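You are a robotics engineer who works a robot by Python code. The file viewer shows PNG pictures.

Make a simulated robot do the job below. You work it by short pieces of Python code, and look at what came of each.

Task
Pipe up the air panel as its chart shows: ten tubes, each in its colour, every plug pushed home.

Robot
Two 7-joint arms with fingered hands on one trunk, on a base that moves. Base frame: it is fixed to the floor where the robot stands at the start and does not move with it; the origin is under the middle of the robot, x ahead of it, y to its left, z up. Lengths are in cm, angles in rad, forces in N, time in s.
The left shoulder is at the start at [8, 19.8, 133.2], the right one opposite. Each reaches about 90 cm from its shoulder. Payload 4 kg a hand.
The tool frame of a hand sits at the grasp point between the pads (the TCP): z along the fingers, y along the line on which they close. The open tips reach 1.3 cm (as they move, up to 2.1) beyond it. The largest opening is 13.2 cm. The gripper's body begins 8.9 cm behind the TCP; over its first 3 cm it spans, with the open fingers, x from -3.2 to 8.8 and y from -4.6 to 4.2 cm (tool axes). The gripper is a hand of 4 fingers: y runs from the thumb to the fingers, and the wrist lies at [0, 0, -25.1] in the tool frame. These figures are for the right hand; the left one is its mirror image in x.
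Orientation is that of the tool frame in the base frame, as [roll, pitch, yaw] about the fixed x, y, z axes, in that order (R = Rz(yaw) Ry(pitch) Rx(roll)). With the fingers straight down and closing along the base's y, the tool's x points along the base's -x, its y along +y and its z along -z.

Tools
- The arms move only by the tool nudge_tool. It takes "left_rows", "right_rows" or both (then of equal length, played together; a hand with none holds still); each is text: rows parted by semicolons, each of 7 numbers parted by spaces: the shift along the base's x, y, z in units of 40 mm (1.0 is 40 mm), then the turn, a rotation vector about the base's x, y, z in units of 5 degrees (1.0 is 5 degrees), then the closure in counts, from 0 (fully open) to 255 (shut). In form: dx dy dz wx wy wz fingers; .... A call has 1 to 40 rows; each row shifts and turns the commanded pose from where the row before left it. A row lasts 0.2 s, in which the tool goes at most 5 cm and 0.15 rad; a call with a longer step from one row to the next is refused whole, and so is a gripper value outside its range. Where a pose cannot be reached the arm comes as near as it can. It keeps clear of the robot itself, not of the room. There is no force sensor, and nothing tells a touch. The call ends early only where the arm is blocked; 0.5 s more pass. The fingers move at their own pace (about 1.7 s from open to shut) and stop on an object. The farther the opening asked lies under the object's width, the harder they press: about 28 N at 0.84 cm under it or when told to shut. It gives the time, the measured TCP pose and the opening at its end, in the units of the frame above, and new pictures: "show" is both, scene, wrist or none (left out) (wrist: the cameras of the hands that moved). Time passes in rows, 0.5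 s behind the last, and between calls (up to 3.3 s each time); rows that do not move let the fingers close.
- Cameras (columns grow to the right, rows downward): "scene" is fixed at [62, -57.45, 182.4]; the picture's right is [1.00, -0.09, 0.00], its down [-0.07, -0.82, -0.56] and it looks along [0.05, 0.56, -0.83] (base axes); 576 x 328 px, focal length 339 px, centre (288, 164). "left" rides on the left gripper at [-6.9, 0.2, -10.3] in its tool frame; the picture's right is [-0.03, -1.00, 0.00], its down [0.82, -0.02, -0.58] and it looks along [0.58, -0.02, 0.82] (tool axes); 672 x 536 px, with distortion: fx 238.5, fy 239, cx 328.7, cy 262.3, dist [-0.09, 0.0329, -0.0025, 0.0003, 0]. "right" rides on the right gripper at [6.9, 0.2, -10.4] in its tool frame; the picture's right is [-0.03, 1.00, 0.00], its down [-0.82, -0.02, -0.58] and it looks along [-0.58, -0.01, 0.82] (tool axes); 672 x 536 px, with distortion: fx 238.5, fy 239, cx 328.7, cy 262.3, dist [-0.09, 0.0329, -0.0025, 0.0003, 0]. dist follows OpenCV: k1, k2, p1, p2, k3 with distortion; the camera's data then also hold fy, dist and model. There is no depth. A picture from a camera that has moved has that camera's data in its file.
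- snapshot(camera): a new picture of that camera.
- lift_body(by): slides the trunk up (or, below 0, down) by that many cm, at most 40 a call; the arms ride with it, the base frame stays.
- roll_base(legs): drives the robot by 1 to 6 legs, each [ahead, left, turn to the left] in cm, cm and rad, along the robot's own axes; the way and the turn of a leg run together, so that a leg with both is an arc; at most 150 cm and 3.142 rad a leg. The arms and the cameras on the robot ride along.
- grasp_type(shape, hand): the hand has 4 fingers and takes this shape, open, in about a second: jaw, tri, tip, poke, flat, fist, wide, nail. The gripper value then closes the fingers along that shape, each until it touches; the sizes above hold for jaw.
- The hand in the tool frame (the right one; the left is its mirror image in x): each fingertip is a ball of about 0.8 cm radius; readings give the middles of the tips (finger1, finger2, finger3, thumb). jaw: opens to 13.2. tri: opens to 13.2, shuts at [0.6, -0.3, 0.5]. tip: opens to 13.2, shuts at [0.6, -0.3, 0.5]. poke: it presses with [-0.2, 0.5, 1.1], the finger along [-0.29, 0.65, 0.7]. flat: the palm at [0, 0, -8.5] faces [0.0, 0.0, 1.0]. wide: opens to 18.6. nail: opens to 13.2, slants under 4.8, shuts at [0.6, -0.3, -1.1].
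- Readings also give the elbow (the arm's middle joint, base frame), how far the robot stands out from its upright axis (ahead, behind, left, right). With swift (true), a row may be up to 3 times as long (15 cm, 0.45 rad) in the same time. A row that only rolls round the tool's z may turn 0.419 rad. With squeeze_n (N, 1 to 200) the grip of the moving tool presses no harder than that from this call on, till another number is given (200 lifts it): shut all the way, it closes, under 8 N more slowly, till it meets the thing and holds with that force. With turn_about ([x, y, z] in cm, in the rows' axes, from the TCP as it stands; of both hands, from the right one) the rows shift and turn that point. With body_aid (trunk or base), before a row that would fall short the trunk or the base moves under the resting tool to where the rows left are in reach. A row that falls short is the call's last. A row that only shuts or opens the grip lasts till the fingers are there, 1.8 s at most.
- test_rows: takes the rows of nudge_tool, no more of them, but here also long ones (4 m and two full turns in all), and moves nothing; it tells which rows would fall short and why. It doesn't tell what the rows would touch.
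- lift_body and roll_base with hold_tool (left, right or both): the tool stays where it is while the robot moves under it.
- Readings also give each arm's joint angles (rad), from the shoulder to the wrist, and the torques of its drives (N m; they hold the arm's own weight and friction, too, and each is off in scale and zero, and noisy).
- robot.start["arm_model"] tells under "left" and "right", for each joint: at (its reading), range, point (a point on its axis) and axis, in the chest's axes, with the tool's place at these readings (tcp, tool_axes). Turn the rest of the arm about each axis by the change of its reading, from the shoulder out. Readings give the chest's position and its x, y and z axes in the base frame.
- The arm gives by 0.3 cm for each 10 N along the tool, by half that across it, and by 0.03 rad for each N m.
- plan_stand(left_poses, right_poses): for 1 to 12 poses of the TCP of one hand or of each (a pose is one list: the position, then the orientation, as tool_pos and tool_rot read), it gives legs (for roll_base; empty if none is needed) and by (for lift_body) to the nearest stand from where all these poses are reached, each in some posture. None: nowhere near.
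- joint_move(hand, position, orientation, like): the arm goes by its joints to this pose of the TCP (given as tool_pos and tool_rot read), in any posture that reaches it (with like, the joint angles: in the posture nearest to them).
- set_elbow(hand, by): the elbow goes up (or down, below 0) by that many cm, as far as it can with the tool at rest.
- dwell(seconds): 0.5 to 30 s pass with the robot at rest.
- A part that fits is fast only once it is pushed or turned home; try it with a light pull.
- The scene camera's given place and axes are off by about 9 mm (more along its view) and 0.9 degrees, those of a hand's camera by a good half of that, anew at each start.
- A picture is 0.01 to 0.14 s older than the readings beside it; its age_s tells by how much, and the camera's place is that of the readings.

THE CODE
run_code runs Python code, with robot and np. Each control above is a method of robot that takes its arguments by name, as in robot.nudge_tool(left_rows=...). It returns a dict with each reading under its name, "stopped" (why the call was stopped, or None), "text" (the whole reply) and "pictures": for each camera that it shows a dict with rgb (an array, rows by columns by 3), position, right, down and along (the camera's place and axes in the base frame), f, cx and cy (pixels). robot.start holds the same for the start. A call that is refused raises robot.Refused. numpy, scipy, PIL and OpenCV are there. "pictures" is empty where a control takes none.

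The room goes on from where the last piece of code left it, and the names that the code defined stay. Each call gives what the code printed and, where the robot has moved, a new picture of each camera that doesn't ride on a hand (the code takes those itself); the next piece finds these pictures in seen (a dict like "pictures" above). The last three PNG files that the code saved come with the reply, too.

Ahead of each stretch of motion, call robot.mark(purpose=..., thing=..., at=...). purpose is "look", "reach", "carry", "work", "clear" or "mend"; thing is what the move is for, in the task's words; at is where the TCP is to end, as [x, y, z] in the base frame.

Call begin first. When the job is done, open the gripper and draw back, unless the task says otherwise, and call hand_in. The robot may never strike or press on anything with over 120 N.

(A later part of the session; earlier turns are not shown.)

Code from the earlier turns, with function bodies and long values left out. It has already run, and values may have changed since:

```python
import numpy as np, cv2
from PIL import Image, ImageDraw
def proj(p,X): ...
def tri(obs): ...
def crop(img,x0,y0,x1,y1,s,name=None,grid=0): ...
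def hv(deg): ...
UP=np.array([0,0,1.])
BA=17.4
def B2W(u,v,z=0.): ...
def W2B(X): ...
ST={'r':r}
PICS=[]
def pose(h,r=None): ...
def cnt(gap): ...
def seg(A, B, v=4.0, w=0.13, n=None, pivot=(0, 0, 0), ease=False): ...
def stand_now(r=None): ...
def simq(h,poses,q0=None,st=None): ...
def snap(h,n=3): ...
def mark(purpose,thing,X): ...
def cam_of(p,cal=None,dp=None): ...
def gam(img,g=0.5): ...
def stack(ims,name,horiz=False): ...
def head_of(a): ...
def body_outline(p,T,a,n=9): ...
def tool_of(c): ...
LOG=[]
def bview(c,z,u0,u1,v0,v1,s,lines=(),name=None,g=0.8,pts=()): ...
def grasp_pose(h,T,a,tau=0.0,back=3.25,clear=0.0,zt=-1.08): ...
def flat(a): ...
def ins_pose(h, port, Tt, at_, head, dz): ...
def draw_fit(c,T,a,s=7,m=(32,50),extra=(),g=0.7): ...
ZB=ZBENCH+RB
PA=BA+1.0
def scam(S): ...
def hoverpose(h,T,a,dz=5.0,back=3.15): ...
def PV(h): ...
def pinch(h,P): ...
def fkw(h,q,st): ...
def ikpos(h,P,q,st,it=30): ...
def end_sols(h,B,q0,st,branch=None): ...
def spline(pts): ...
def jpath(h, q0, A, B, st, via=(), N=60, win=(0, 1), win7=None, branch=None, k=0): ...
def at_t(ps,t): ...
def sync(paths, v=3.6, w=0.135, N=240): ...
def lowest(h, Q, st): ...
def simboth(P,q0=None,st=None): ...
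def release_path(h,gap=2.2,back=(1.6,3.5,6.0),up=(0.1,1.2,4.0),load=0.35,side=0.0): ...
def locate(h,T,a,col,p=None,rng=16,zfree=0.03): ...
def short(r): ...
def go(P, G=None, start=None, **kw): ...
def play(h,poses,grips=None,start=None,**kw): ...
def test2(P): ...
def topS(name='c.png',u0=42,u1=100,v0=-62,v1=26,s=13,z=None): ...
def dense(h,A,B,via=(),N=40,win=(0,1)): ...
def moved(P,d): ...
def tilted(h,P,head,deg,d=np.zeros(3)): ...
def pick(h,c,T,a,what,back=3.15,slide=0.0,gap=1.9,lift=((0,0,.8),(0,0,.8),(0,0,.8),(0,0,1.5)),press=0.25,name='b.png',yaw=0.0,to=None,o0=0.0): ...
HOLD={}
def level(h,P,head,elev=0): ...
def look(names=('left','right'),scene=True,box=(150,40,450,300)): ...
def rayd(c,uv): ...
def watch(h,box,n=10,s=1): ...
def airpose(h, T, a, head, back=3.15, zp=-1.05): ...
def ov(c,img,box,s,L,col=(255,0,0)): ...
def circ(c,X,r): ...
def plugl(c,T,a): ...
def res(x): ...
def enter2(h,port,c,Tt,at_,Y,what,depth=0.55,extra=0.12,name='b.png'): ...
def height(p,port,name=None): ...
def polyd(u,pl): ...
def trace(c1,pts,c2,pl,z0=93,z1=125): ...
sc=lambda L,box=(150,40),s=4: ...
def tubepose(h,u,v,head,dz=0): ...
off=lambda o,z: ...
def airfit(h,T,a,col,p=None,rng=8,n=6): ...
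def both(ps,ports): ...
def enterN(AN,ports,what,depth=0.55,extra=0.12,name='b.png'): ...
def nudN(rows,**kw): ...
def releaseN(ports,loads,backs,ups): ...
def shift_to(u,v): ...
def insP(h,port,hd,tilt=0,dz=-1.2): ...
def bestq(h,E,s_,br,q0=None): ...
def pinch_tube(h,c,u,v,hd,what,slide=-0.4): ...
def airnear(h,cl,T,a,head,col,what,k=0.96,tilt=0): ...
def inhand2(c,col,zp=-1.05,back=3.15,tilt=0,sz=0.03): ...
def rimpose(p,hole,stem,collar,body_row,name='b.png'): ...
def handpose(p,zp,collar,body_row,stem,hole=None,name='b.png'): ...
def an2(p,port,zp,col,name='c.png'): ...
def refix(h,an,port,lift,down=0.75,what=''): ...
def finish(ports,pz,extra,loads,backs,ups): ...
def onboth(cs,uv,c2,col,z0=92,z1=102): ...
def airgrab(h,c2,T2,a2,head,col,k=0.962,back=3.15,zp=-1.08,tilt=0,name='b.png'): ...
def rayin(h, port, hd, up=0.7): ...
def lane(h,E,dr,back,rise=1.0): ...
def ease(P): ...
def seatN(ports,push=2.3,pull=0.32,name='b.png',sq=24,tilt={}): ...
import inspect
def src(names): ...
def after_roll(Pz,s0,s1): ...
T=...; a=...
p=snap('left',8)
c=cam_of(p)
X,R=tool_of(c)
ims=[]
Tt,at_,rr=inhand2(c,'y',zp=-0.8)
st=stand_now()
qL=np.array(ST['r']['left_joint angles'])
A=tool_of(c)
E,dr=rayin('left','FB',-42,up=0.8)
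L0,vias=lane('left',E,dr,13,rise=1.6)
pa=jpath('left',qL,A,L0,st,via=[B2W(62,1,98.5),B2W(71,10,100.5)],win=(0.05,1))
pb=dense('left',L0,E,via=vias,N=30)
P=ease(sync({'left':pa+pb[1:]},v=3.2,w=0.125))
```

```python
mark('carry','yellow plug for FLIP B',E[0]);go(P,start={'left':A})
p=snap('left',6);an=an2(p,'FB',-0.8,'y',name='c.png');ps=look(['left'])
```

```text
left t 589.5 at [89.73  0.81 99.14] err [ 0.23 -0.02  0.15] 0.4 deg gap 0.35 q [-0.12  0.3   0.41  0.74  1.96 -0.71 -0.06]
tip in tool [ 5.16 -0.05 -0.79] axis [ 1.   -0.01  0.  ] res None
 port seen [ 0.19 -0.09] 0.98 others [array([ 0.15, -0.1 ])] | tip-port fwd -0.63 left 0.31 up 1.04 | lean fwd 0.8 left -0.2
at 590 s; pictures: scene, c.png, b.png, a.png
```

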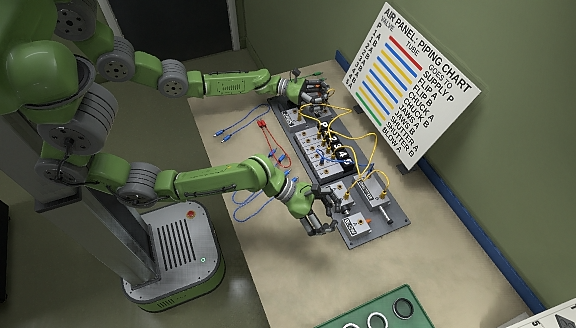

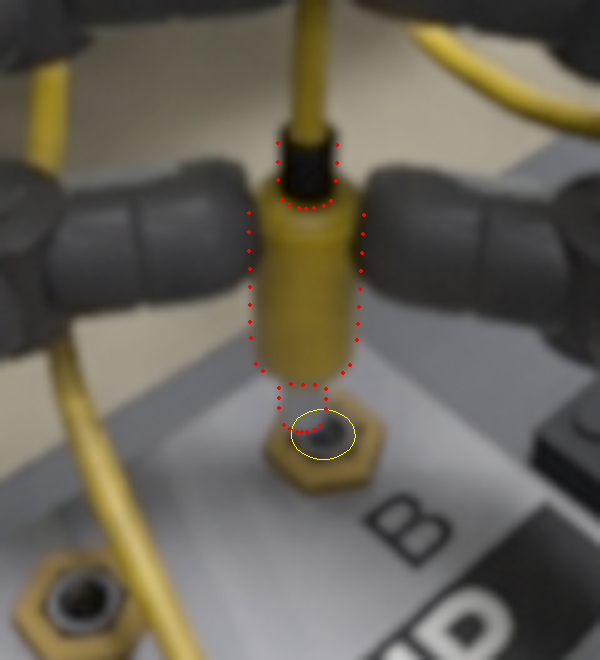

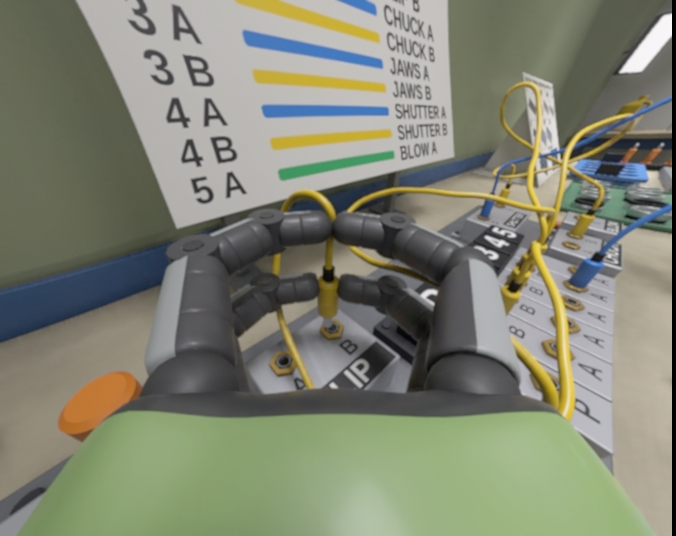

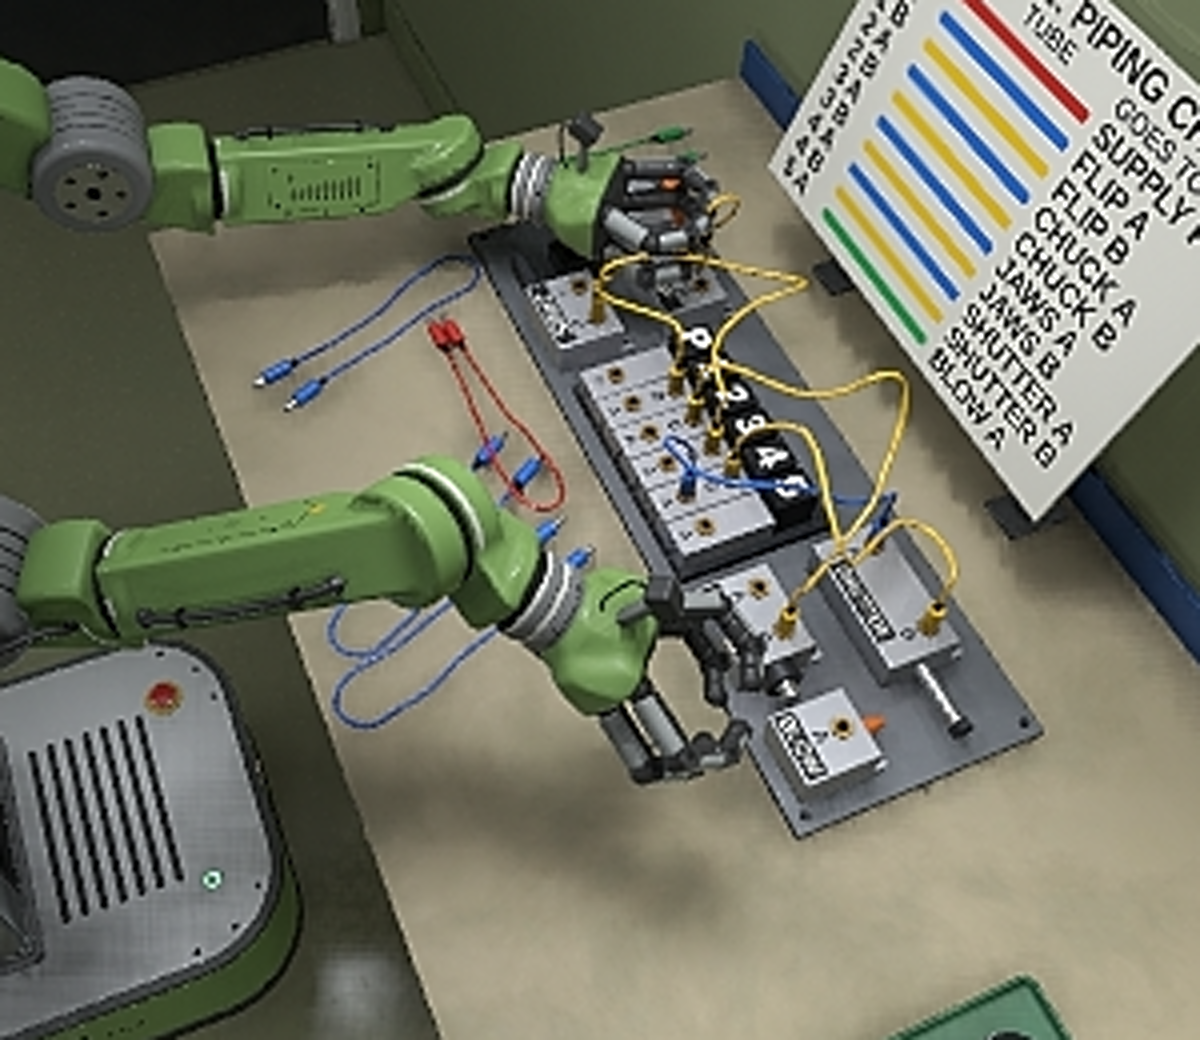

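```python
pe=enterN({'left':an},{'left':'FB'},'yellow plug into FLIP B',extra=0.1)
```

```text
left t 590.8 at [89.99  0.05 97.61] err [ 0.01 -0.15  0.03] 0.1 deg gap 0.35 q [-0.13  0.36  0.32  0.7   2.04 -0.71 -0.15]
left force [ 0.07 -0.48 -3.85]  tip-port [-0.1  -0.06 -0.66]
at 591 s; pictures: scene, b.png
```

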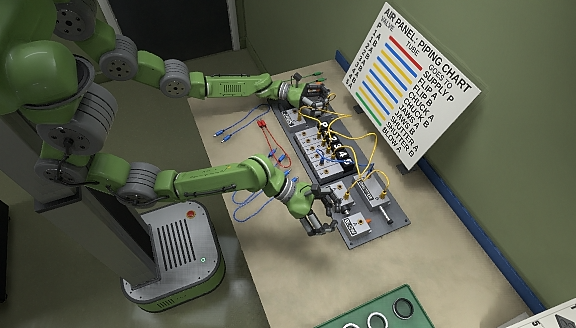

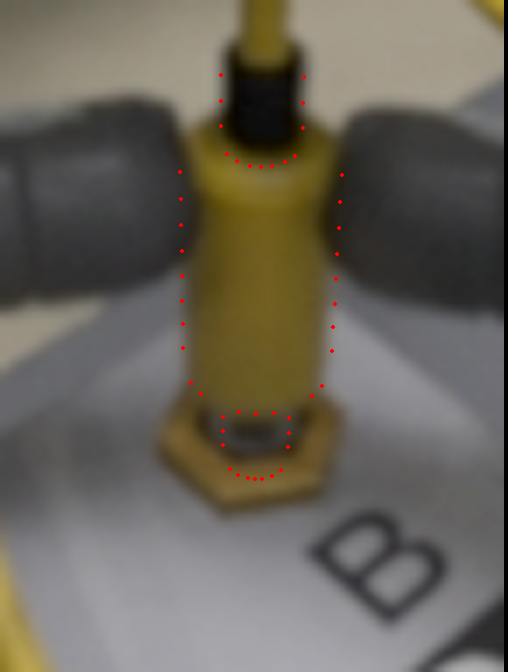

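```python
p=snap('left',8);c=cam_of(p);crop(gam(p['rgb'],.6),300,255,358,345,9,grid=5).save('b.png')
Y=an[3];print(proj(c,Y),[proj(c,Y-flat(tool_of(c)[1][:,2])*k) for k in (.3,.45,.8)]);print(ST['r']['left_fingertips'])
```

```text
[325.54 316.86] [array([325.5 , 320.43]), array([325.48, 322.26]), array([325.43, 326.64])]
[[-1.74, 0.61, -0.97], [1.81, 1.16, -1.11], [1.77, -1.28, -1.18], [-1.86, -0.81, -1.06]]
at 591 s; pictures: b.png
```

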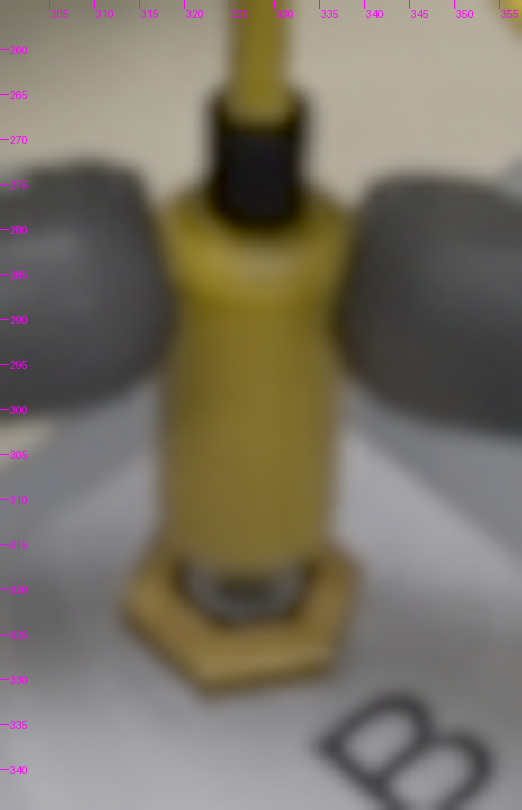

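```python
pz=seatN({'left':'FB'},push=2.2,tilt={'left':4})
```

```text
left push force [  3.57  -0.8  -23.59] went 0.76 give 1.44
left pull force [-0.16  0.   -1.77] rose 0.10
at 593 s; pictures: scene, b.png
```

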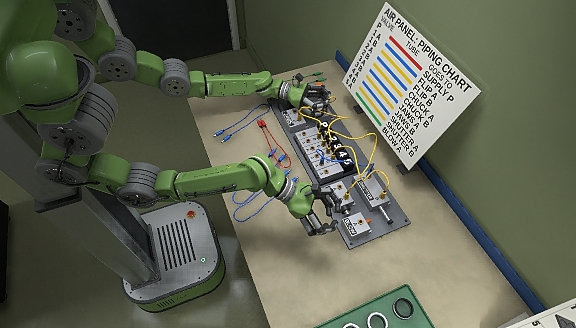

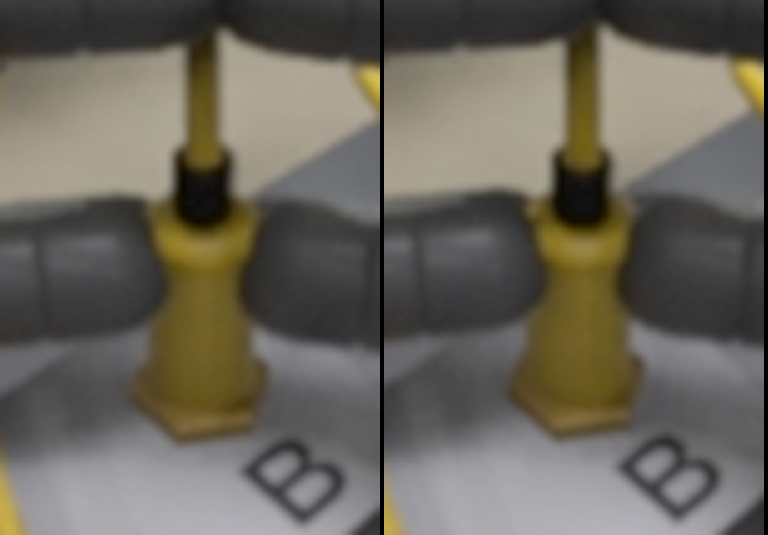

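```python
ps=finish({'left':'FB'},pz,{'left':0.3},{'left':0.25},{'left':(1.6,4,7,10)},{'left':(0.1,1.0,2.6,4.0)})
```

```text
left pull [-0.74  0.64  5.27] rose 0.04
left t 596.9 at [ 82.53   6.71 100.99] err [-0.01  0.11  0.07] 0.2 deg gap 2.09 q [ 0.   -0.14  0.76  1.    1.66 -0.85  0.35]
at 597 s; pictures: scene, b.png, a.png, c.png
```

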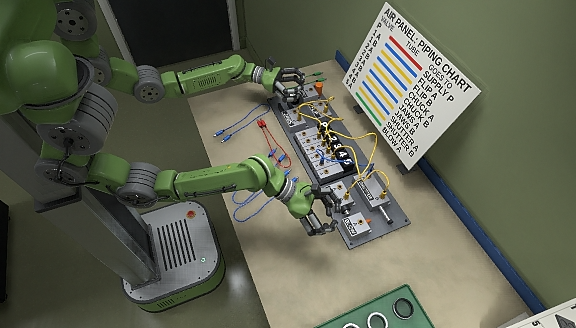

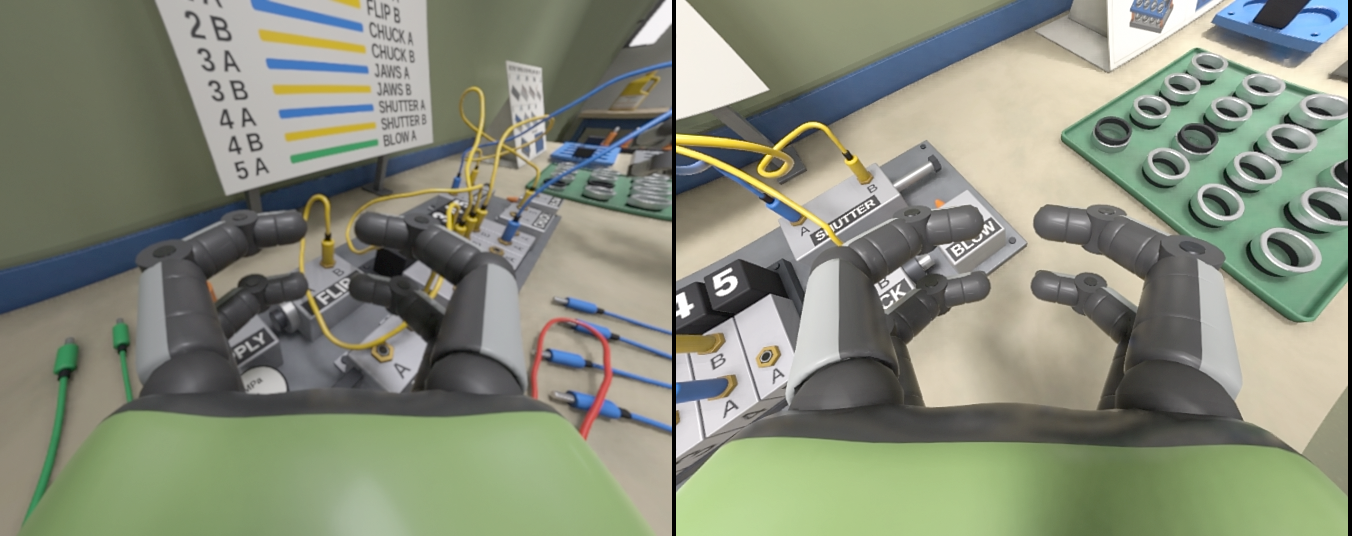

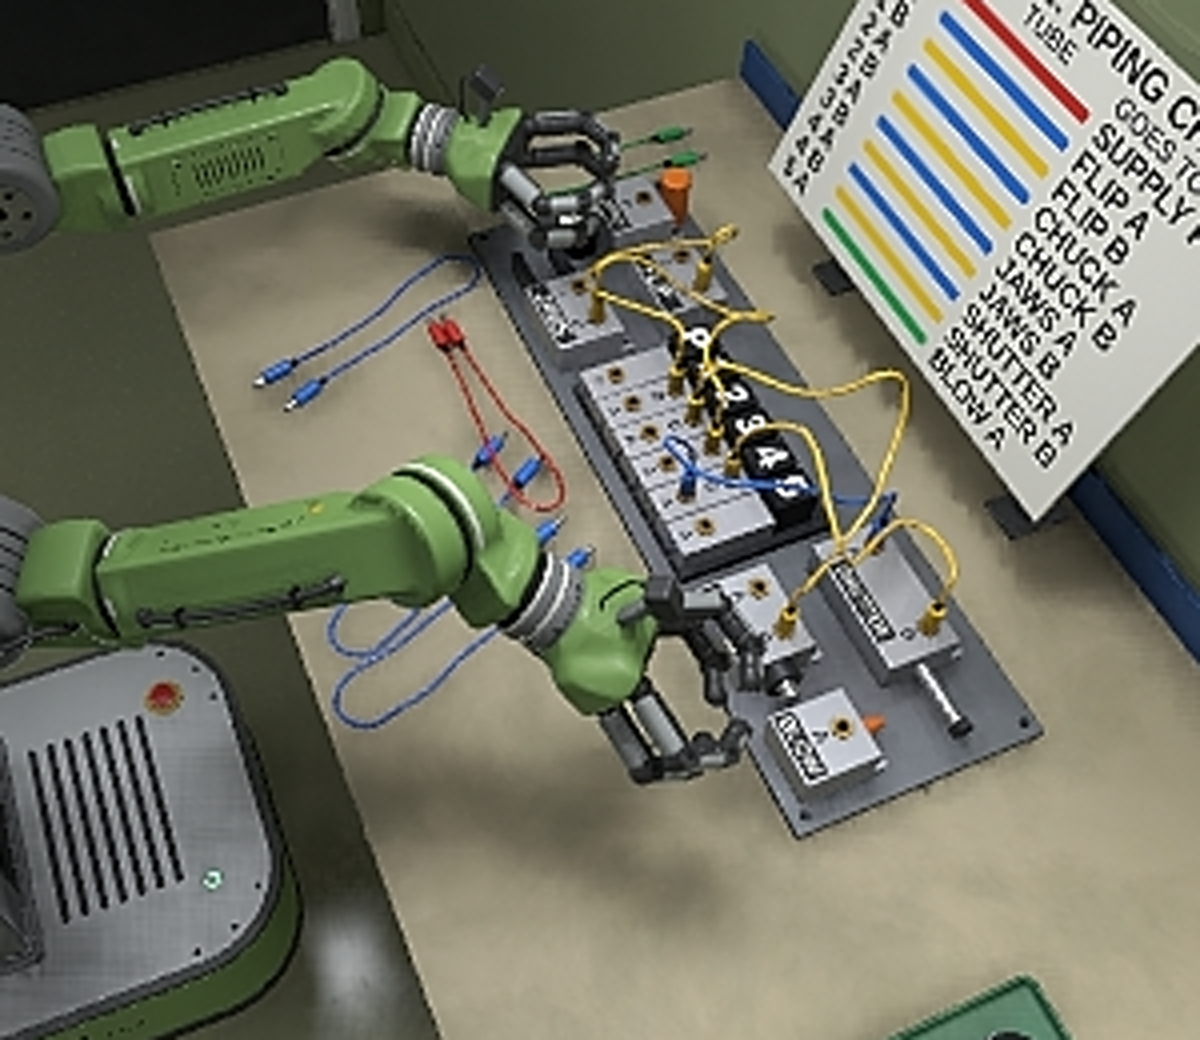

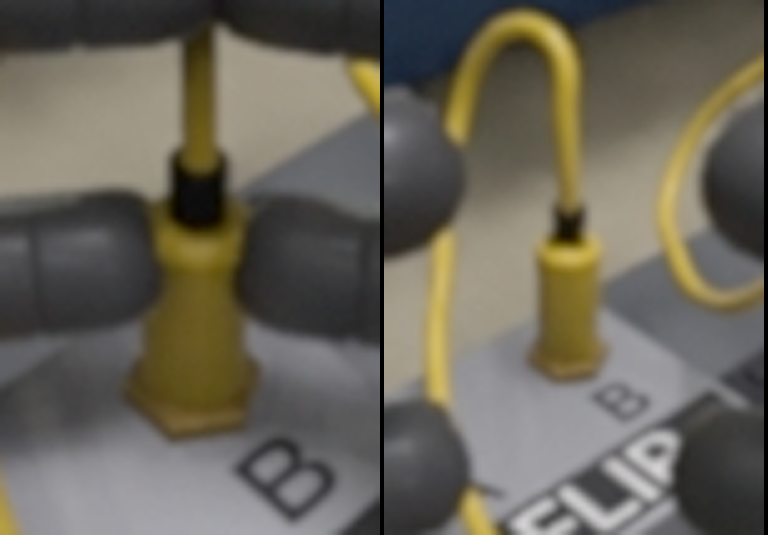

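```python
st=stand_now();qR=np.array(ST['r']['right_joint angles']);qL=np.array(ST['r']['left_joint angles'])
Tb=B2W(70.3,-19.6,ZB);ab=hv(BA+16);H=hoverpose('right',Tb,ab,dz=4.5);G=grasp_pose('right',Tb,ab,back=3.15)
for e in end_sols('right',H,qR,st,1): print(np.round(e,2))
pr=jpath('right',qR,pose('right'),H,st,via=[B2W(65,-31,97)])
P=ease(sync({'right':pr}));qe=simboth(P);simboth({'right':seg(H,G,v=1)},qe)
for a_ in P['right'][::2]: print(W2B(pinch('right',a_)),'elev %.0f'%(np.degrees(np.arcsin(np.clip(-a_[1][2,2],-1,1)))),'cam',W2B(a_[0]+a_[1]@[8,0,-10.4]),'wrist',W2B(a_[0]-a_[1][:,2]*25.1))
# earlier cycles: where did the right hand hold the tube up, and the left take it
for r in LOG:
    z=r['right_tool_pos'][2]
    if z>125: print(r['t'],W2B(np.r_[r['robot x, y, heading'][:2],0])[:2],'R',W2B(r['right_tool_pos']),np.round(r['right_joint angles'],2),'L',W2B(r['left_tool_pos']),np.round(r['left_joint angles'],2))
```

```text
[ 0.1  -0.25  1.44  0.6   2.32  2.26  0.37]
 right 19 err 0.00 end [ 0.1  -0.17  1.2   0.87  2.2   2.45  0.24] margin [1.5  0.5  0.34 0.84 0.33 0.41 1.56] minJ6 1.17 step 0.10
    over bench, panel [ 4.2 99. ]
  arms gap min 20.7 at 18, end 20.7
 right 5 err 0.01 end [ 0.1  -0.15  1.05  0.92  2.3   2.3   0.34] margin [1.76 0.98 0.49 0.85 0.56 0.44 2.66] minJ6 2.30 step 0.03
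    over bench, panel [-0.3 99. ]
  arms gap min 20.8 at 0, end 21.7
[ 67.91 -39.96  99.5 ] elev 35 cam [ 65.47 -39.49 112.85] wrist [ 53.09 -28.38 114.68]
[ 66.54 -37.52  98.9 ] elev 41 cam [ 63.48 -39.44 111.99] wrist [ 52.85 -27.12 115.88]
[ 65.53 -35.1   98.25] elev 47 cam [ 61.6  -38.99 110.65] wrist [ 53.05 -26.01 116.84]
[ 64.99 -32.76  97.56] elev 53 cam [ 60.01 -38.06 109.03] wrist [ 53.82 -25.06 117.56]
[ 65.06 -30.54  96.85] elev 60 cam [ 58.89 -36.62 107.31] wrist [ 55.29 -24.3  118.05]
[ 65.39 -28.35  96.09] elev 66 cam [ 58.05 -34.54 105.68] wrist [ 57.15 -23.57 118.3 ]
[ 65.81 -26.11  95.29] elev 73 cam [ 57.42 -31.82 104.31] wrist [ 59.23 -22.84 118.31]
[ 66.33 -23.85  94.46] elev 80 cam [ 57.18 -28.59 103.3 ] wrist [ 61.57 -22.08 118.08]
[ 66.93 -21.59  93.6 ] elev 86 cam [ 57.47 -25.02 102.71] wrist [ 64.15 -21.33 117.61]
[ 67.27 -20.47  93.17] elev 90 cam [ 57.85 -23.17 102.57] wrist [ 65.54 -20.96 117.27]
184.1 [ 11.3  -21.81] R [ 76.98 -27.37 140.86] [-0.08  0.01  1.55  1.06  0.84 -1.43  1.77] L [ 70.06 -19.22 109.65] [-0.68 -0.49  0.94  1.42  1.57  1.   -0.66]
230.5 [ 11.3  -21.81] R [ 77.   -27.41 140.84] [-0.08  0.01  1.55  1.06  0.84 -1.43  1.77] L [ 75.41 -24.96 106.02] [-0.71 -0.16  0.77  1.13  1.44  1.   -0.49]
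233.3 [ 11.3  -21.81] R [ 77.01 -27.39 140.88] [-0.08  0.01  1.55  1.06  0.84 -1.43  1.77] L [ 77.74 -24.55 105.73] [-0.66 -0.11  0.77  1.08  1.51  0.95 -0.49]
297.8 [ 17.21 -39.96] R [ 69.7  -39.52 134.46] [-0.15 -0.02  1.68  1.1   1.46 -2.34  2.19] L [ 71.85 -20.91 109.88] [-0.32 -0.85  0.97  1.71  1.74  0.75 -0.63]
310.6 [ 17.21 -39.96] R [ 69.73 -39.58 134.44] [-0.15 -0.02  1.68  1.1   1.46 -2.34  2.19] L [ 67.15 -37.29  99.33] [-0.87 -0.61  0.7   1.48  1.25  1.16 -0.32]
332.2 [ 17.21 -39.96] R [ 69.69 -39.59 134.31] [-0.15 -0.02  1.68  1.1   1.46 -2.34  2.19] L [ 71.74 -37.58  98.98] [-0.75 -0.51  0.7   1.4   1.35  1.01 -0.3 ]
334.9 [ 17.21 -39.96] R [ 69.65 -39.58 134.32] [-0.15 -0.02  1.68  1.1   1.46 -2.34  2.19] L [ 73.54 -37.36  99.04] [-0.71 -0.46  0.69  1.37  1.36  0.96 -0.27]
474.7 [6.27 3.23] R [ 62.81   2.12 134.59] [-0.16  0.04  1.68  1.    1.21 -2.24  2.18] L [ 66.07  37.31 102.76] [ 0.62 -0.47  1.    1.19  1.58 -1.09  0.59]
522.2 [6.27 3.23] R [ 62.89   2.05 134.64] [-0.16  0.04  1.68  1.    1.21 -2.24  2.18] L [63.65  7.07 98.98] [ 0.08 -0.44  0.88  1.18  1.73 -1.15  0.44]
523.5 [6.27 3.23] R [ 62.86   2.06 134.66] [-0.16  0.04  1.68  1.    1.21 -2.24  2.18] L [65.37  5.37 98.78] [ 0.03 -0.39  0.87  1.13  1.67 -1.09  0.46]
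526.7 [6.27 3.23] R [ 62.88   2.05 134.65] [-0.16  0.04  1.68  1.    1.21 -2.24  2.18] L [66.45  3.74 98.57] [-0.02 -0.34  0.86  1.1   1.65 -1.03  0.44]
at 597 s; pictures: none, as the robot has not moved
```

```python
qG=simboth({'right':seg(H,moved(G,UP*3.9),v=1)},qe)['right'];G4=moved(G,UP*3.9)
for (u,v,hd,el) in [(64,-8,-15,33),(65,-10,-25,33),(66,-6,-10,20),(66,-12,-25,25)]:
    U=level('right',B2W(u,v,134),hd,el);print('=== hold',u,v,hd,el,bestq('right',U,st,1))
    try:
        pr=jpath('right',qG,G4,U,st,via=[B2W(64,-20,104),B2W(63,-15,120)],win=(.1,.9))
        q2=simboth(sync({'right':pr}),{'right':qG,'left':qL},st)
    except Exception as e: print('err',e)
    Pp=B2W(u,v,97)+hv(BA+hd)*3.5
    for lh in (-45,-55): print('  left',lh,bestq('left',level('left',Pp,lh,0),st,-1))
for hd in (-25,-35,-45): print(hd,'A3',bestq('right',insP('right','A3',hd,3),st,1),'JA',bestq('left',insP('left','JA',hd,3),st,-1))
```

```text
right 1 err 0.00 end [ 0.1  -0.17  1.18  0.88  2.21  2.43  0.25] margin [1.76 0.98 0.48 0.85 0.65 0.43 2.75] minJ6 2.43 step 0.02
    over bench, panel [ 3.6 99. ]
  arms gap min 20.8 at 0, end 20.8
=== hold 64 -8 -15 33 None
 right 23 err 0.00 end [-0.53 -0.07  1.66  1.31  1.4   2.57 -2.42] margin [1.34 0.52 0.   0.97 0.68 0.28 0.57] minJ6 2.43 step 0.14
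    over bench, panel [ 6.8 99. ]
  arms gap min 21.2 at 0, end 22.4
  left -45 [-0.49, -0.11, 0.05, 1.73, 1.32, -0.35, 0.44]
  left -55 [-0.37, -0.36, 0.68, 1.25, 1.74, -0.67, 0.18]
=== hold 65 -10 -25 33 [-0.53, 0.12, 1.44, 1.36, 1.13, 2.7, -2.52]
 right 22 err 0.00 end [-0.53 -0.02  1.65  1.2   1.29  2.55 -2.32] margin [1.34 0.51 0.   0.97 0.67 0.3  0.67] minJ6 2.42 step 0.15
    over bench, panel [ 6.8 99. ]
  arms gap min 21.2 at 0, end 22.5
  left -45 [-0.55, -0.03, 0.0, 1.7, 1.23, -0.29, 0.5]
  left -55 [-0.43, -0.14, 0.32, 1.45, 1.61, -0.61, 0.29]
=== hold 66 -6 -10 20 [-0.58, -0.29, 1.63, 1.46, 1.76, 2.04, -2.02]
 right 24 err 0.02 end [-0.58 -0.31  1.65  1.44  1.77  2.03 -2.01] margin [1.29 0.36 0.   0.92 0.67 0.4  0.99] minJ6 2.03 step 0.14
    over bench, panel [ 6.8 99. ]
  arms gap min 21.2 at 0, end 22.1
  left -45 [-0.4, -0.35, 0.59, 1.35, 1.62, -0.44, 0.18]
  left -55 [-0.29, -0.19, 0.41, 1.41, 1.7, -0.77, 0.29]
=== hold 66 -12 -25 25 [-0.5, -0.03, 1.45, 1.47, 1.41, 2.35, -2.23]
 right 23 err 0.01 end [-0.5  -0.18  1.66  1.32  1.5   2.24 -2.09] margin [1.37 0.43 0.   0.97 0.67 0.4  0.9 ] minJ6 2.24 step 0.14
    over bench, panel [ 6.7 99. ]
  arms gap min 21.2 at 0, end 22.7
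  left -45 [-0.58, 0.05, -0.04, 1.66, 1.18, -0.26, 0.53]
  left -55 [-0.47, -0.04, 0.24, 1.44, 1.59, -0.56, 0.29]
-25 A3 [-0.29, -0.3, 0.67, 1.17, 1.41, 0.81, -0.23] JA [-0.25, 0.02, 0.02, 1.6, 1.0, -0.24, 0.7]
-35 A3 [-0.36, -0.13, 0.51, 1.17, 1.32, 1.12, -0.32] JA [-0.14, -0.11, 0.39, 1.32, 1.55, -0.53, 0.29]
-45 A3 [-0.42, 0.05, 0.39, 1.11, 1.22, 1.39, -0.39] JA [-0.05, -0.02, 0.35, 1.25, 1.7, -0.84, 0.29]
at 597 s; pictures: none, as the robot has not moved
```

```python
U=level('right',B2W(66,-6,134),-14,30)
LS=level('left',B2W(69.5,-7,98)-hv(BA-54)*13,-54,0);print(W2B(LS[0]),W2B(LS[0]-LS[1][:,2]*25.1))
pr=jpath('right',qR,pose('right'),H,st,via=[B2W(65,-31,97)])
pl=jpath('left',qL,pose('left'),LS,st,via=[B2W(73,10,100.5)])
P=ease(sync({'right':pr,'left':pl}));qe=simboth(P)
q2=simboth({'right':seg(H,G4,v=1)},qe)
pr2=jpath('right',q2['right'],G4,U,st,via=[B2W(64,-20,104),B2W(63,-14,120)],win=(.1,.9));q3=simboth(sync({'right':pr2}),q2,st)
print(test2(P))
```

```text
[62.45  2.71 99.8 ] [47.69 23.01 99.8 ]
 right 19 err 0.00 end [ 0.1  -0.17  1.2   0.87  2.2   2.45  0.24] margin [1.5  0.5  0.34 0.84 0.33 0.41 1.56] minJ6 1.17 step 0.10
    over bench, panel [ 4.2 99. ]
 left 19 err 0.02 end [-0.   -0.7   0.8   1.45  1.87 -1.1   0.28] margin [1.76 0.45 0.82 1.01 0.99 1.75 2.66] minJ6 0.86 step 0.06
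    over bench, panel [6.5 3.8]
  arms gap min 16.4 at 18, end 16.4; plugs apart max 49.4
 right 1 err 0.00 end [ 0.1  -0.17  1.18  0.88  2.21  2.43  0.25] margin [1.76 0.98 0.48 0.85 0.65 0.43 2.75] minJ6 2.43 step 0.02
    over bench, panel [ 3.6 99. ]
  arms gap min 16.5 at 0, end 16.5
 right 23 err 0.02 end [-0.56 -0.08  1.65  1.25  1.55  2.37 -2.22] margin [1.3  0.46 0.   0.98 0.67 0.4  0.76] minJ6 2.37 step 0.14
    over bench, panel [ 6.8 99. ]
  arms gap min 15.8 at 2, end 22.0
['every row is in reach']
True
at 597 s; pictures: scene
```

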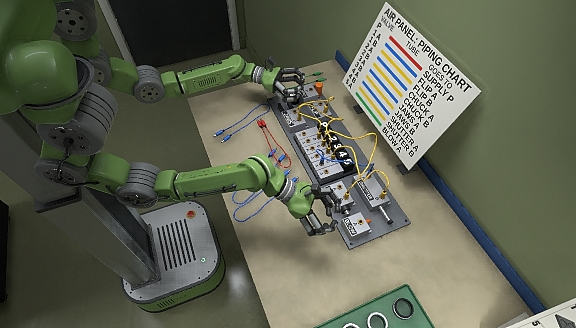

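```python
mark('reach','blue tube for 3A to JAWS A',G[0]);go(P,{'right':cnt(1.9)})
p=snap('right',4);c,T,a=locate('right',Tb,ab,'b',p=p,rng=14)
stack([draw_fit(c,T,a,s=5,m=(60,53)),Image.fromarray(gam(p['rgb'],.7).astype(np.uint8))],'b.png',True)
```

```text
right t 601.2 at [ 65.8  -20.81  92.28] err [0.26 0.16 0.11] 0.5 deg gap 1.87 q [ 0.1  -0.16  1.16  0.92  2.19  2.45  0.24]
left t 601.2 at [ 62.58   2.86 100.01] err [0.13 0.15 0.21] 0.2 deg gap 2.09 q [-0.   -0.69  0.78  1.46  1.88 -1.1   0.27]
Traceback (most recent call last):
  File "code251", line 2, in <module>
    p=snap('right',4);c,T,a=locate('right',Tb,ab,'b',p=p,rng=14)
                            ~~~~~~^^^^^^^^^^^^^^^^^^^^^^^^^^^^^^
  File "code75", line 5, in locate
    T,a,e,b=fit_plug(c,T,flat(a),col,rngs=(rng,10,6,3));T[2]=ZB
            ~~~~~~~~^^^^^^^^^^^^^^^^^^^^^^^^^^^^^^^^^^^
TypeError: can only concatenate tuple (not "float") to tuple
at 601 s; pictures: scene
```

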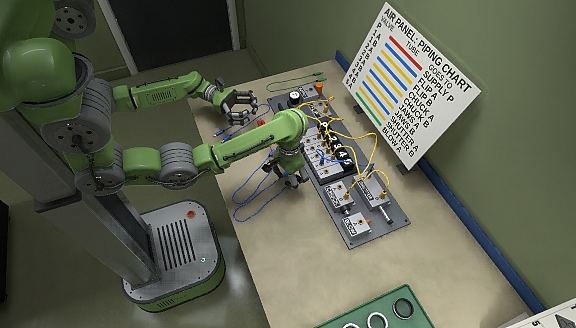

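```python
import types,dis
mine=set('S ps A pl pr P H G E L0 vias pa pb U LS G4 T0 C0 Ty ay Tb ab k Q E2 RS2 P1 P2 Pa q0 q1 q2 q3 qe qL qR qG st st0 s1 PL o Y X R T a c p an pe pz ims cl cs Pp dr plift pl_s e u v hd el zp tl q r f n z nm lh Tt at_ rr b'.split())
def names(co):
    s={i.argval for i in dis.get_instructions(co) if i.opname in('LOAD_GLOBAL',)}
    for k_ in co.co_consts:
        if isinstance(k_,types.CodeType): s|=names(k_)
    return s
for n_,f_ in list(globals().items()):
    if isinstance(f_,types.FunctionType) and f_.__globals__ is globals():
        x_=names(f_.__code__)&mine
        if x_: print(n_,x_)
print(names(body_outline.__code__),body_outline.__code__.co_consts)
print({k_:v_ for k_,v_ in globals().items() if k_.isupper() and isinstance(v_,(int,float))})
```

```text
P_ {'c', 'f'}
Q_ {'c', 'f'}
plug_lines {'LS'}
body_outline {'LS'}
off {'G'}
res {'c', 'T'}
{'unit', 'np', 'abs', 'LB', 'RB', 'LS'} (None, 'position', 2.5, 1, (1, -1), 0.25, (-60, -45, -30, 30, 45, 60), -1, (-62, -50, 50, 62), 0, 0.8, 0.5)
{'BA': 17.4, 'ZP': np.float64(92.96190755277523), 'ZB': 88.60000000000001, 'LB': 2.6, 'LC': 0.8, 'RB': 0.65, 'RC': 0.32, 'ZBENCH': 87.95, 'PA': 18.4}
at 601 s; pictures: none, as the robot has not moved
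```

```python
WL=LS;LS=1.2
p=snap('right',4);c,T,a=locate('right',Tb,ab,'b',p=p,rng=14)
stack([draw_fit(c,T,a,s=5,m=(60,53)),Image.fromarray(gam(p['rgb'],.7).astype(np.uint8))],'b.png',True)
```

```text
right plug tip [ 70.07 -19.34  88.68] head 22.8 [-0.07  0.2  -0.12 -0.13 -0.04  0.16]
at 601 s; pictures: b.png
```

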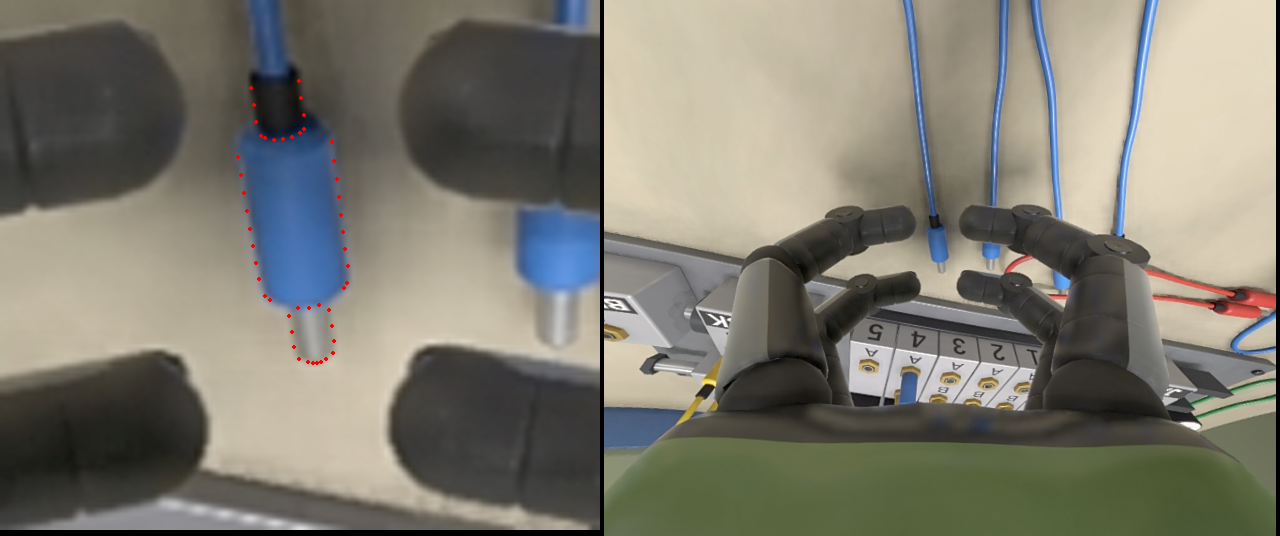

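```python
pL=snap('left',4);cl=cam_of(pL);S=snap('scene');cs=scam(S)
print(type(PICS),len(PICS))
old=[q for q in (PICS if isinstance(PICS,list) else PICS.values()) if isinstance(q,dict) and q.get('hand')=='left']
print(len(old));best=None
for q in old[-25:]:
    cc=cam_of(q);uv=proj(cc,B2W(50.5,-21.5,ZB));d_=np.linalg.norm(np.array(cc['position'])-B2W(50.5,-21.5,ZB))
    if 0<uv[0]<672 and 0<uv[1]<260 and (best is None or d_<best[0]): best=(d_,cc,uv)
print(best and (best[0],best[2]))
ims=[bview(cs,ZB,44,60,-30,-14,35,g=.8)]
if best: ims.append(bview(best[1],ZB-.4,44,60,-30,-14,35,g=.8))
stack(ims,'b.png',True)
```

```text
<class 'list'> 229
98
(np.float64(21.70253127710755), array([569.89, 200.37]))
at 601 s; pictures: b.png
```

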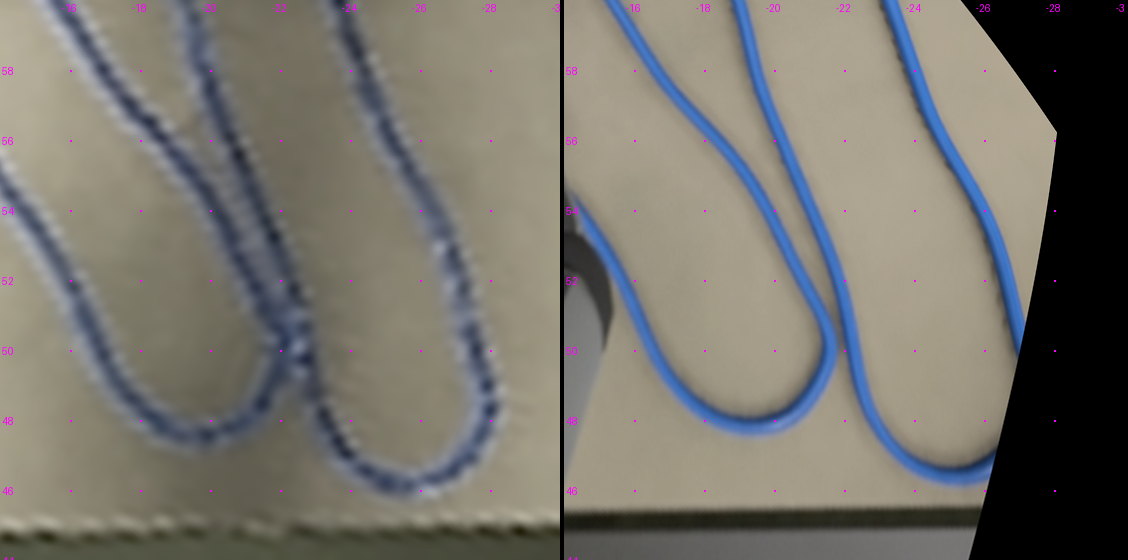

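```python
c,Tt,at_=pick('right',c,T,a,'blue tube for 3A to JAWS A',slide=-1.0,o0=-0.25,gap=1.87,to=U[0])
```

```text
right t 604.6 at [ 66.09 -22.12  87.69] err [0.2  0.06 0.27] 0.4 deg gap 0.54 q [ 0.13 -0.11  1.    0.92  2.32  2.28  0.21]
 tq [-0.61, 8.22, 9.18, 3.57, -0.08, -0.07, -0.06] tips [[1.8, 0.67, -1.01], [-1.76, 1.39, -1.07], [-1.82, -1.31, -1.09], [1.81, -0.91, -1.11]]
right t 606.0 None at B [ 65.82 -21.93  91.2 ] gap 0.33 tq [-0.48, 11.25, 12.36, 5.71, -0.01, 0.08, -0.04]
 tips [[1.8, 0.67, -1.01], [-1.77, 1.22, -1.09], [-1.78, -1.13, -1.1], [1.81, -0.91, -1.11]]
 in hand [-4.8   0.12 -0.91] [-1.    0.03  0.01] [-0.09  0.14 -0.24  0.13 -0.06 -0.04]
at 606 s; pictures: scene, b.png
```

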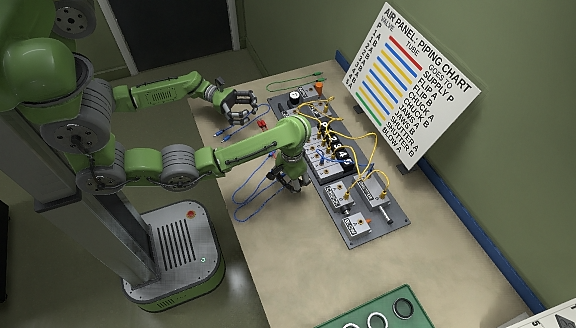

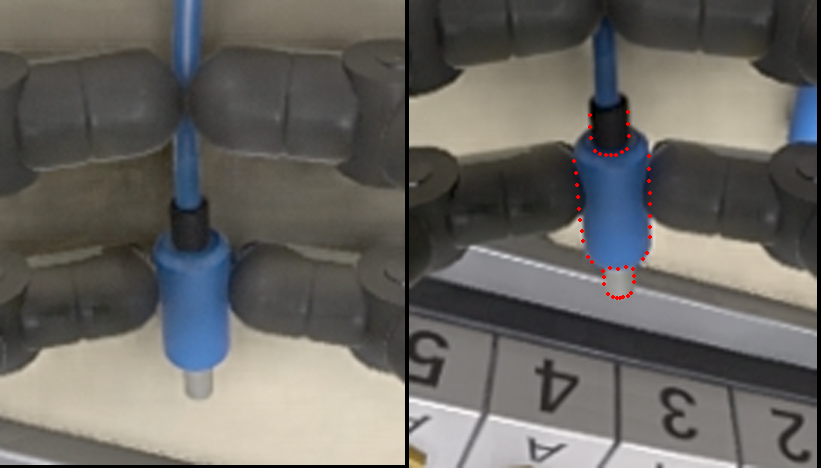

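```python
qR=np.array(ST['r']['right_joint angles']);qL=np.array(ST['r']['left_joint angles']);A=tool_of(c)
U=level('right',B2W(63,-13.5,133),-18,30)
pr=jpath('right',qR,A,U,st,via=[B2W(64,-20,104),B2W(62,-17,119)],win=(.08,.72))
k=int(len(pr)*.76)
P=sync({'right':pr[:k+1]},v=3.4);rest=seg(pr[k],U,v=1.5);P['right']+=rest;P=ease(P);qe=simboth(P)
print([round(pinch('right',x)[2],1) for x in P['right']])
for lh in (-55,-60,-65): print(lh,bestq('left',level('left',B2W(66.3,-14.5,96.5),lh,0),st,-1))
Gl=level('left',B2W(66.3,-14.5,96.5),-60,0);simboth({'left':seg(pose('left'),Gl,v=2)},qe)
ok=test2(P)
```

```text
right 29 err 0.02 end [-0.41 -0.27  1.66  1.52  1.54  2.47 -2.37] margin [1.46 0.52 0.   1.   0.65 0.36 0.6 ] minJ6 2.37 step 0.15
    over bench, panel [ 6.2 99. ]
  arms gap min 16.5 at 2, end 23.1
[np.float64(95.5), np.float64(96.7), np.float64(98.0), np.float64(99.2), np.float64(100.5), np.float64(101.8), np.float64(103.1), np.float64(104.4), np.float64(105.7), np.float64(107.0), np.float64(108.3), np.float64(109.6), np.float64(111.0), np.float64(112.3), np.float64(113.7), np.float64(115.1), np.float64(116.5), np.float64(117.9), np.float64(119.4), np.float64(120.9), np.float64(123.5), np.float64(124.8), np.float64(126.2), np.float64(127.5), np.float64(128.9), np.float64(130.3), np.float64(131.6), np.float64(132.5), np.float64(133.0)]
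-55 [-0.54, -0.26, 0.58, 1.25, 1.69, -0.49, 0.13]
-60 [-0.48, -0.26, 0.64, 1.17, 1.76, -0.65, 0.14]
-65 [-0.44, 0.08, 0.0, 1.56, 1.7, -0.81, 0.32]
 left 10 err 0.00 end [-0.48 -0.27  0.67  1.13  1.81 -0.65  0.09] margin [1.39 0.5  0.88 1.09 0.99 1.82 2.75] minJ6 0.65 step 0.06
    over bench, panel [ 5. 99.]
  arms gap min 19.4 at 9, end 19.4
['every row is in reach']
at 606 s; pictures: scene
```

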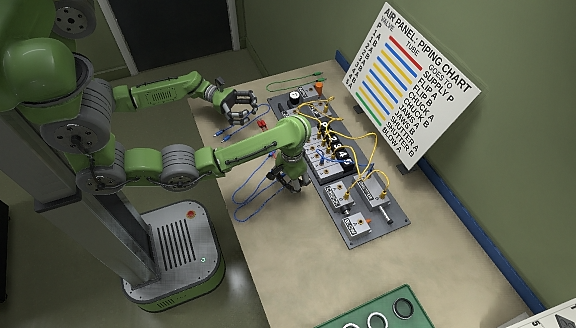

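```python
mark('carry','blue tube for 3A to JAWS A',U[0]);go(P,start={'right':A});ps=look()
```

```text
right t 612.3 at [ 64.96 -14.05 134.12] err [ 0.28 -0.    0.06] 0.3 deg gap 0.3 q [-0.39 -0.24  1.67  1.49  1.54  2.47 -2.38]
at 614 s; pictures: scene, b.png, a.png
```

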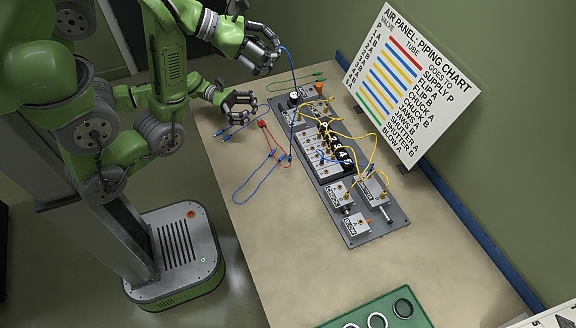

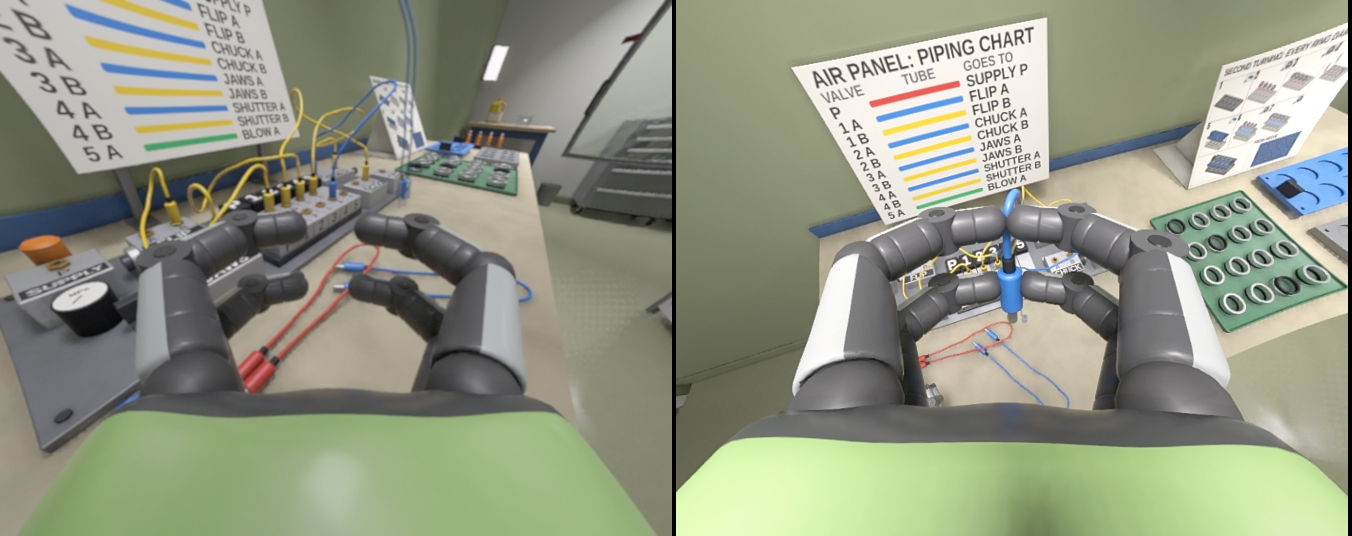

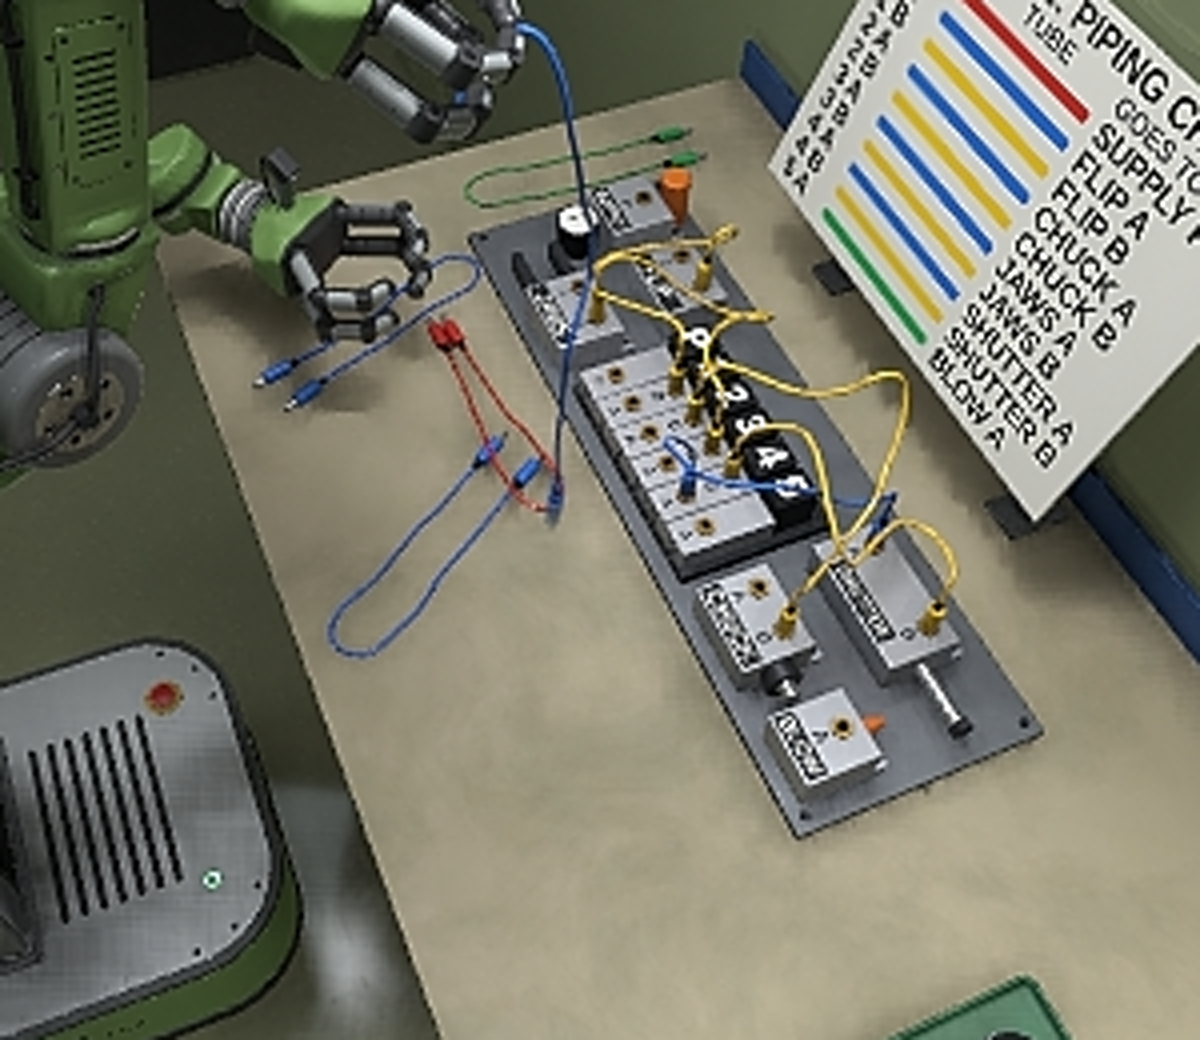

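```python
ST['r']=robot.dwell(seconds=18)
fr=watch('left',(380,160,430,220),n=8,s=3)
S=snap('scene');cs=scam(S);crop(S['rgb'],275,145,305,178,14,grid=5).save('a.png')
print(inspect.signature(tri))
```

```text
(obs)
at 636 s; pictures: scene, b.png, a.png
```

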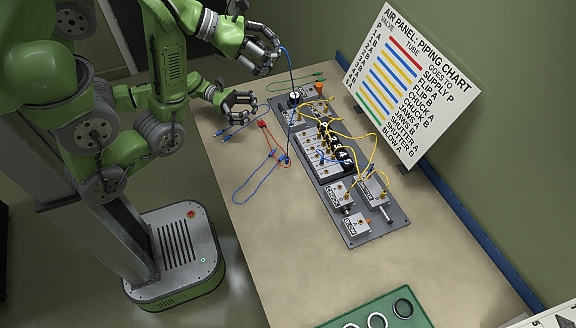

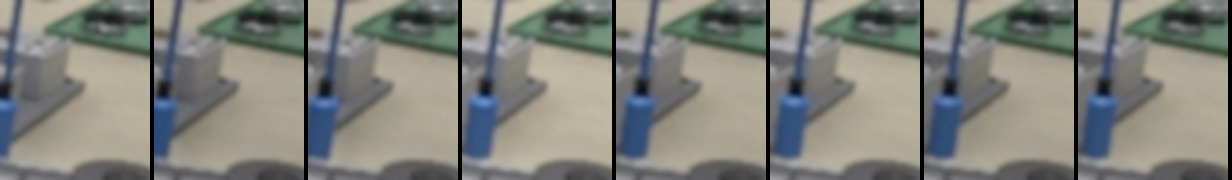

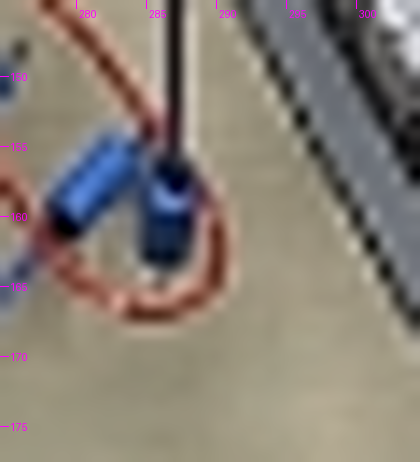

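```python
p=snap('left',10);cl=cam_of(p)
M=tri([(cl,(383,202)),(cs,(286.3,160.8))]);print(M);M=M[0] if isinstance(M,tuple) else M;print(W2B(M))
T1=M-UP*2.5
cl,T1,a1,p=airfit('left',T1,-UP,'b',p=p);o=np.array(cl['position']);print(W2B(T1),W2B(a1),np.linalg.norm(T1-a1*2.5-o),np.linalg.norm(M-o))
draw_fit(cl,T1,a1,s=7,m=(35,35)).save('b.png')
```

```text
(array([69.18,  4.38, 95.74]), [array([2.7, 1.7]), array([ 1. , -0.9])])
[ 67.32 -16.51  95.74]
[ 67.39 -16.81  93.46] [-0.02  0.04 -1.  ] 32.80887370835805 32.485902431508286
at 636 s; pictures: b.png
```

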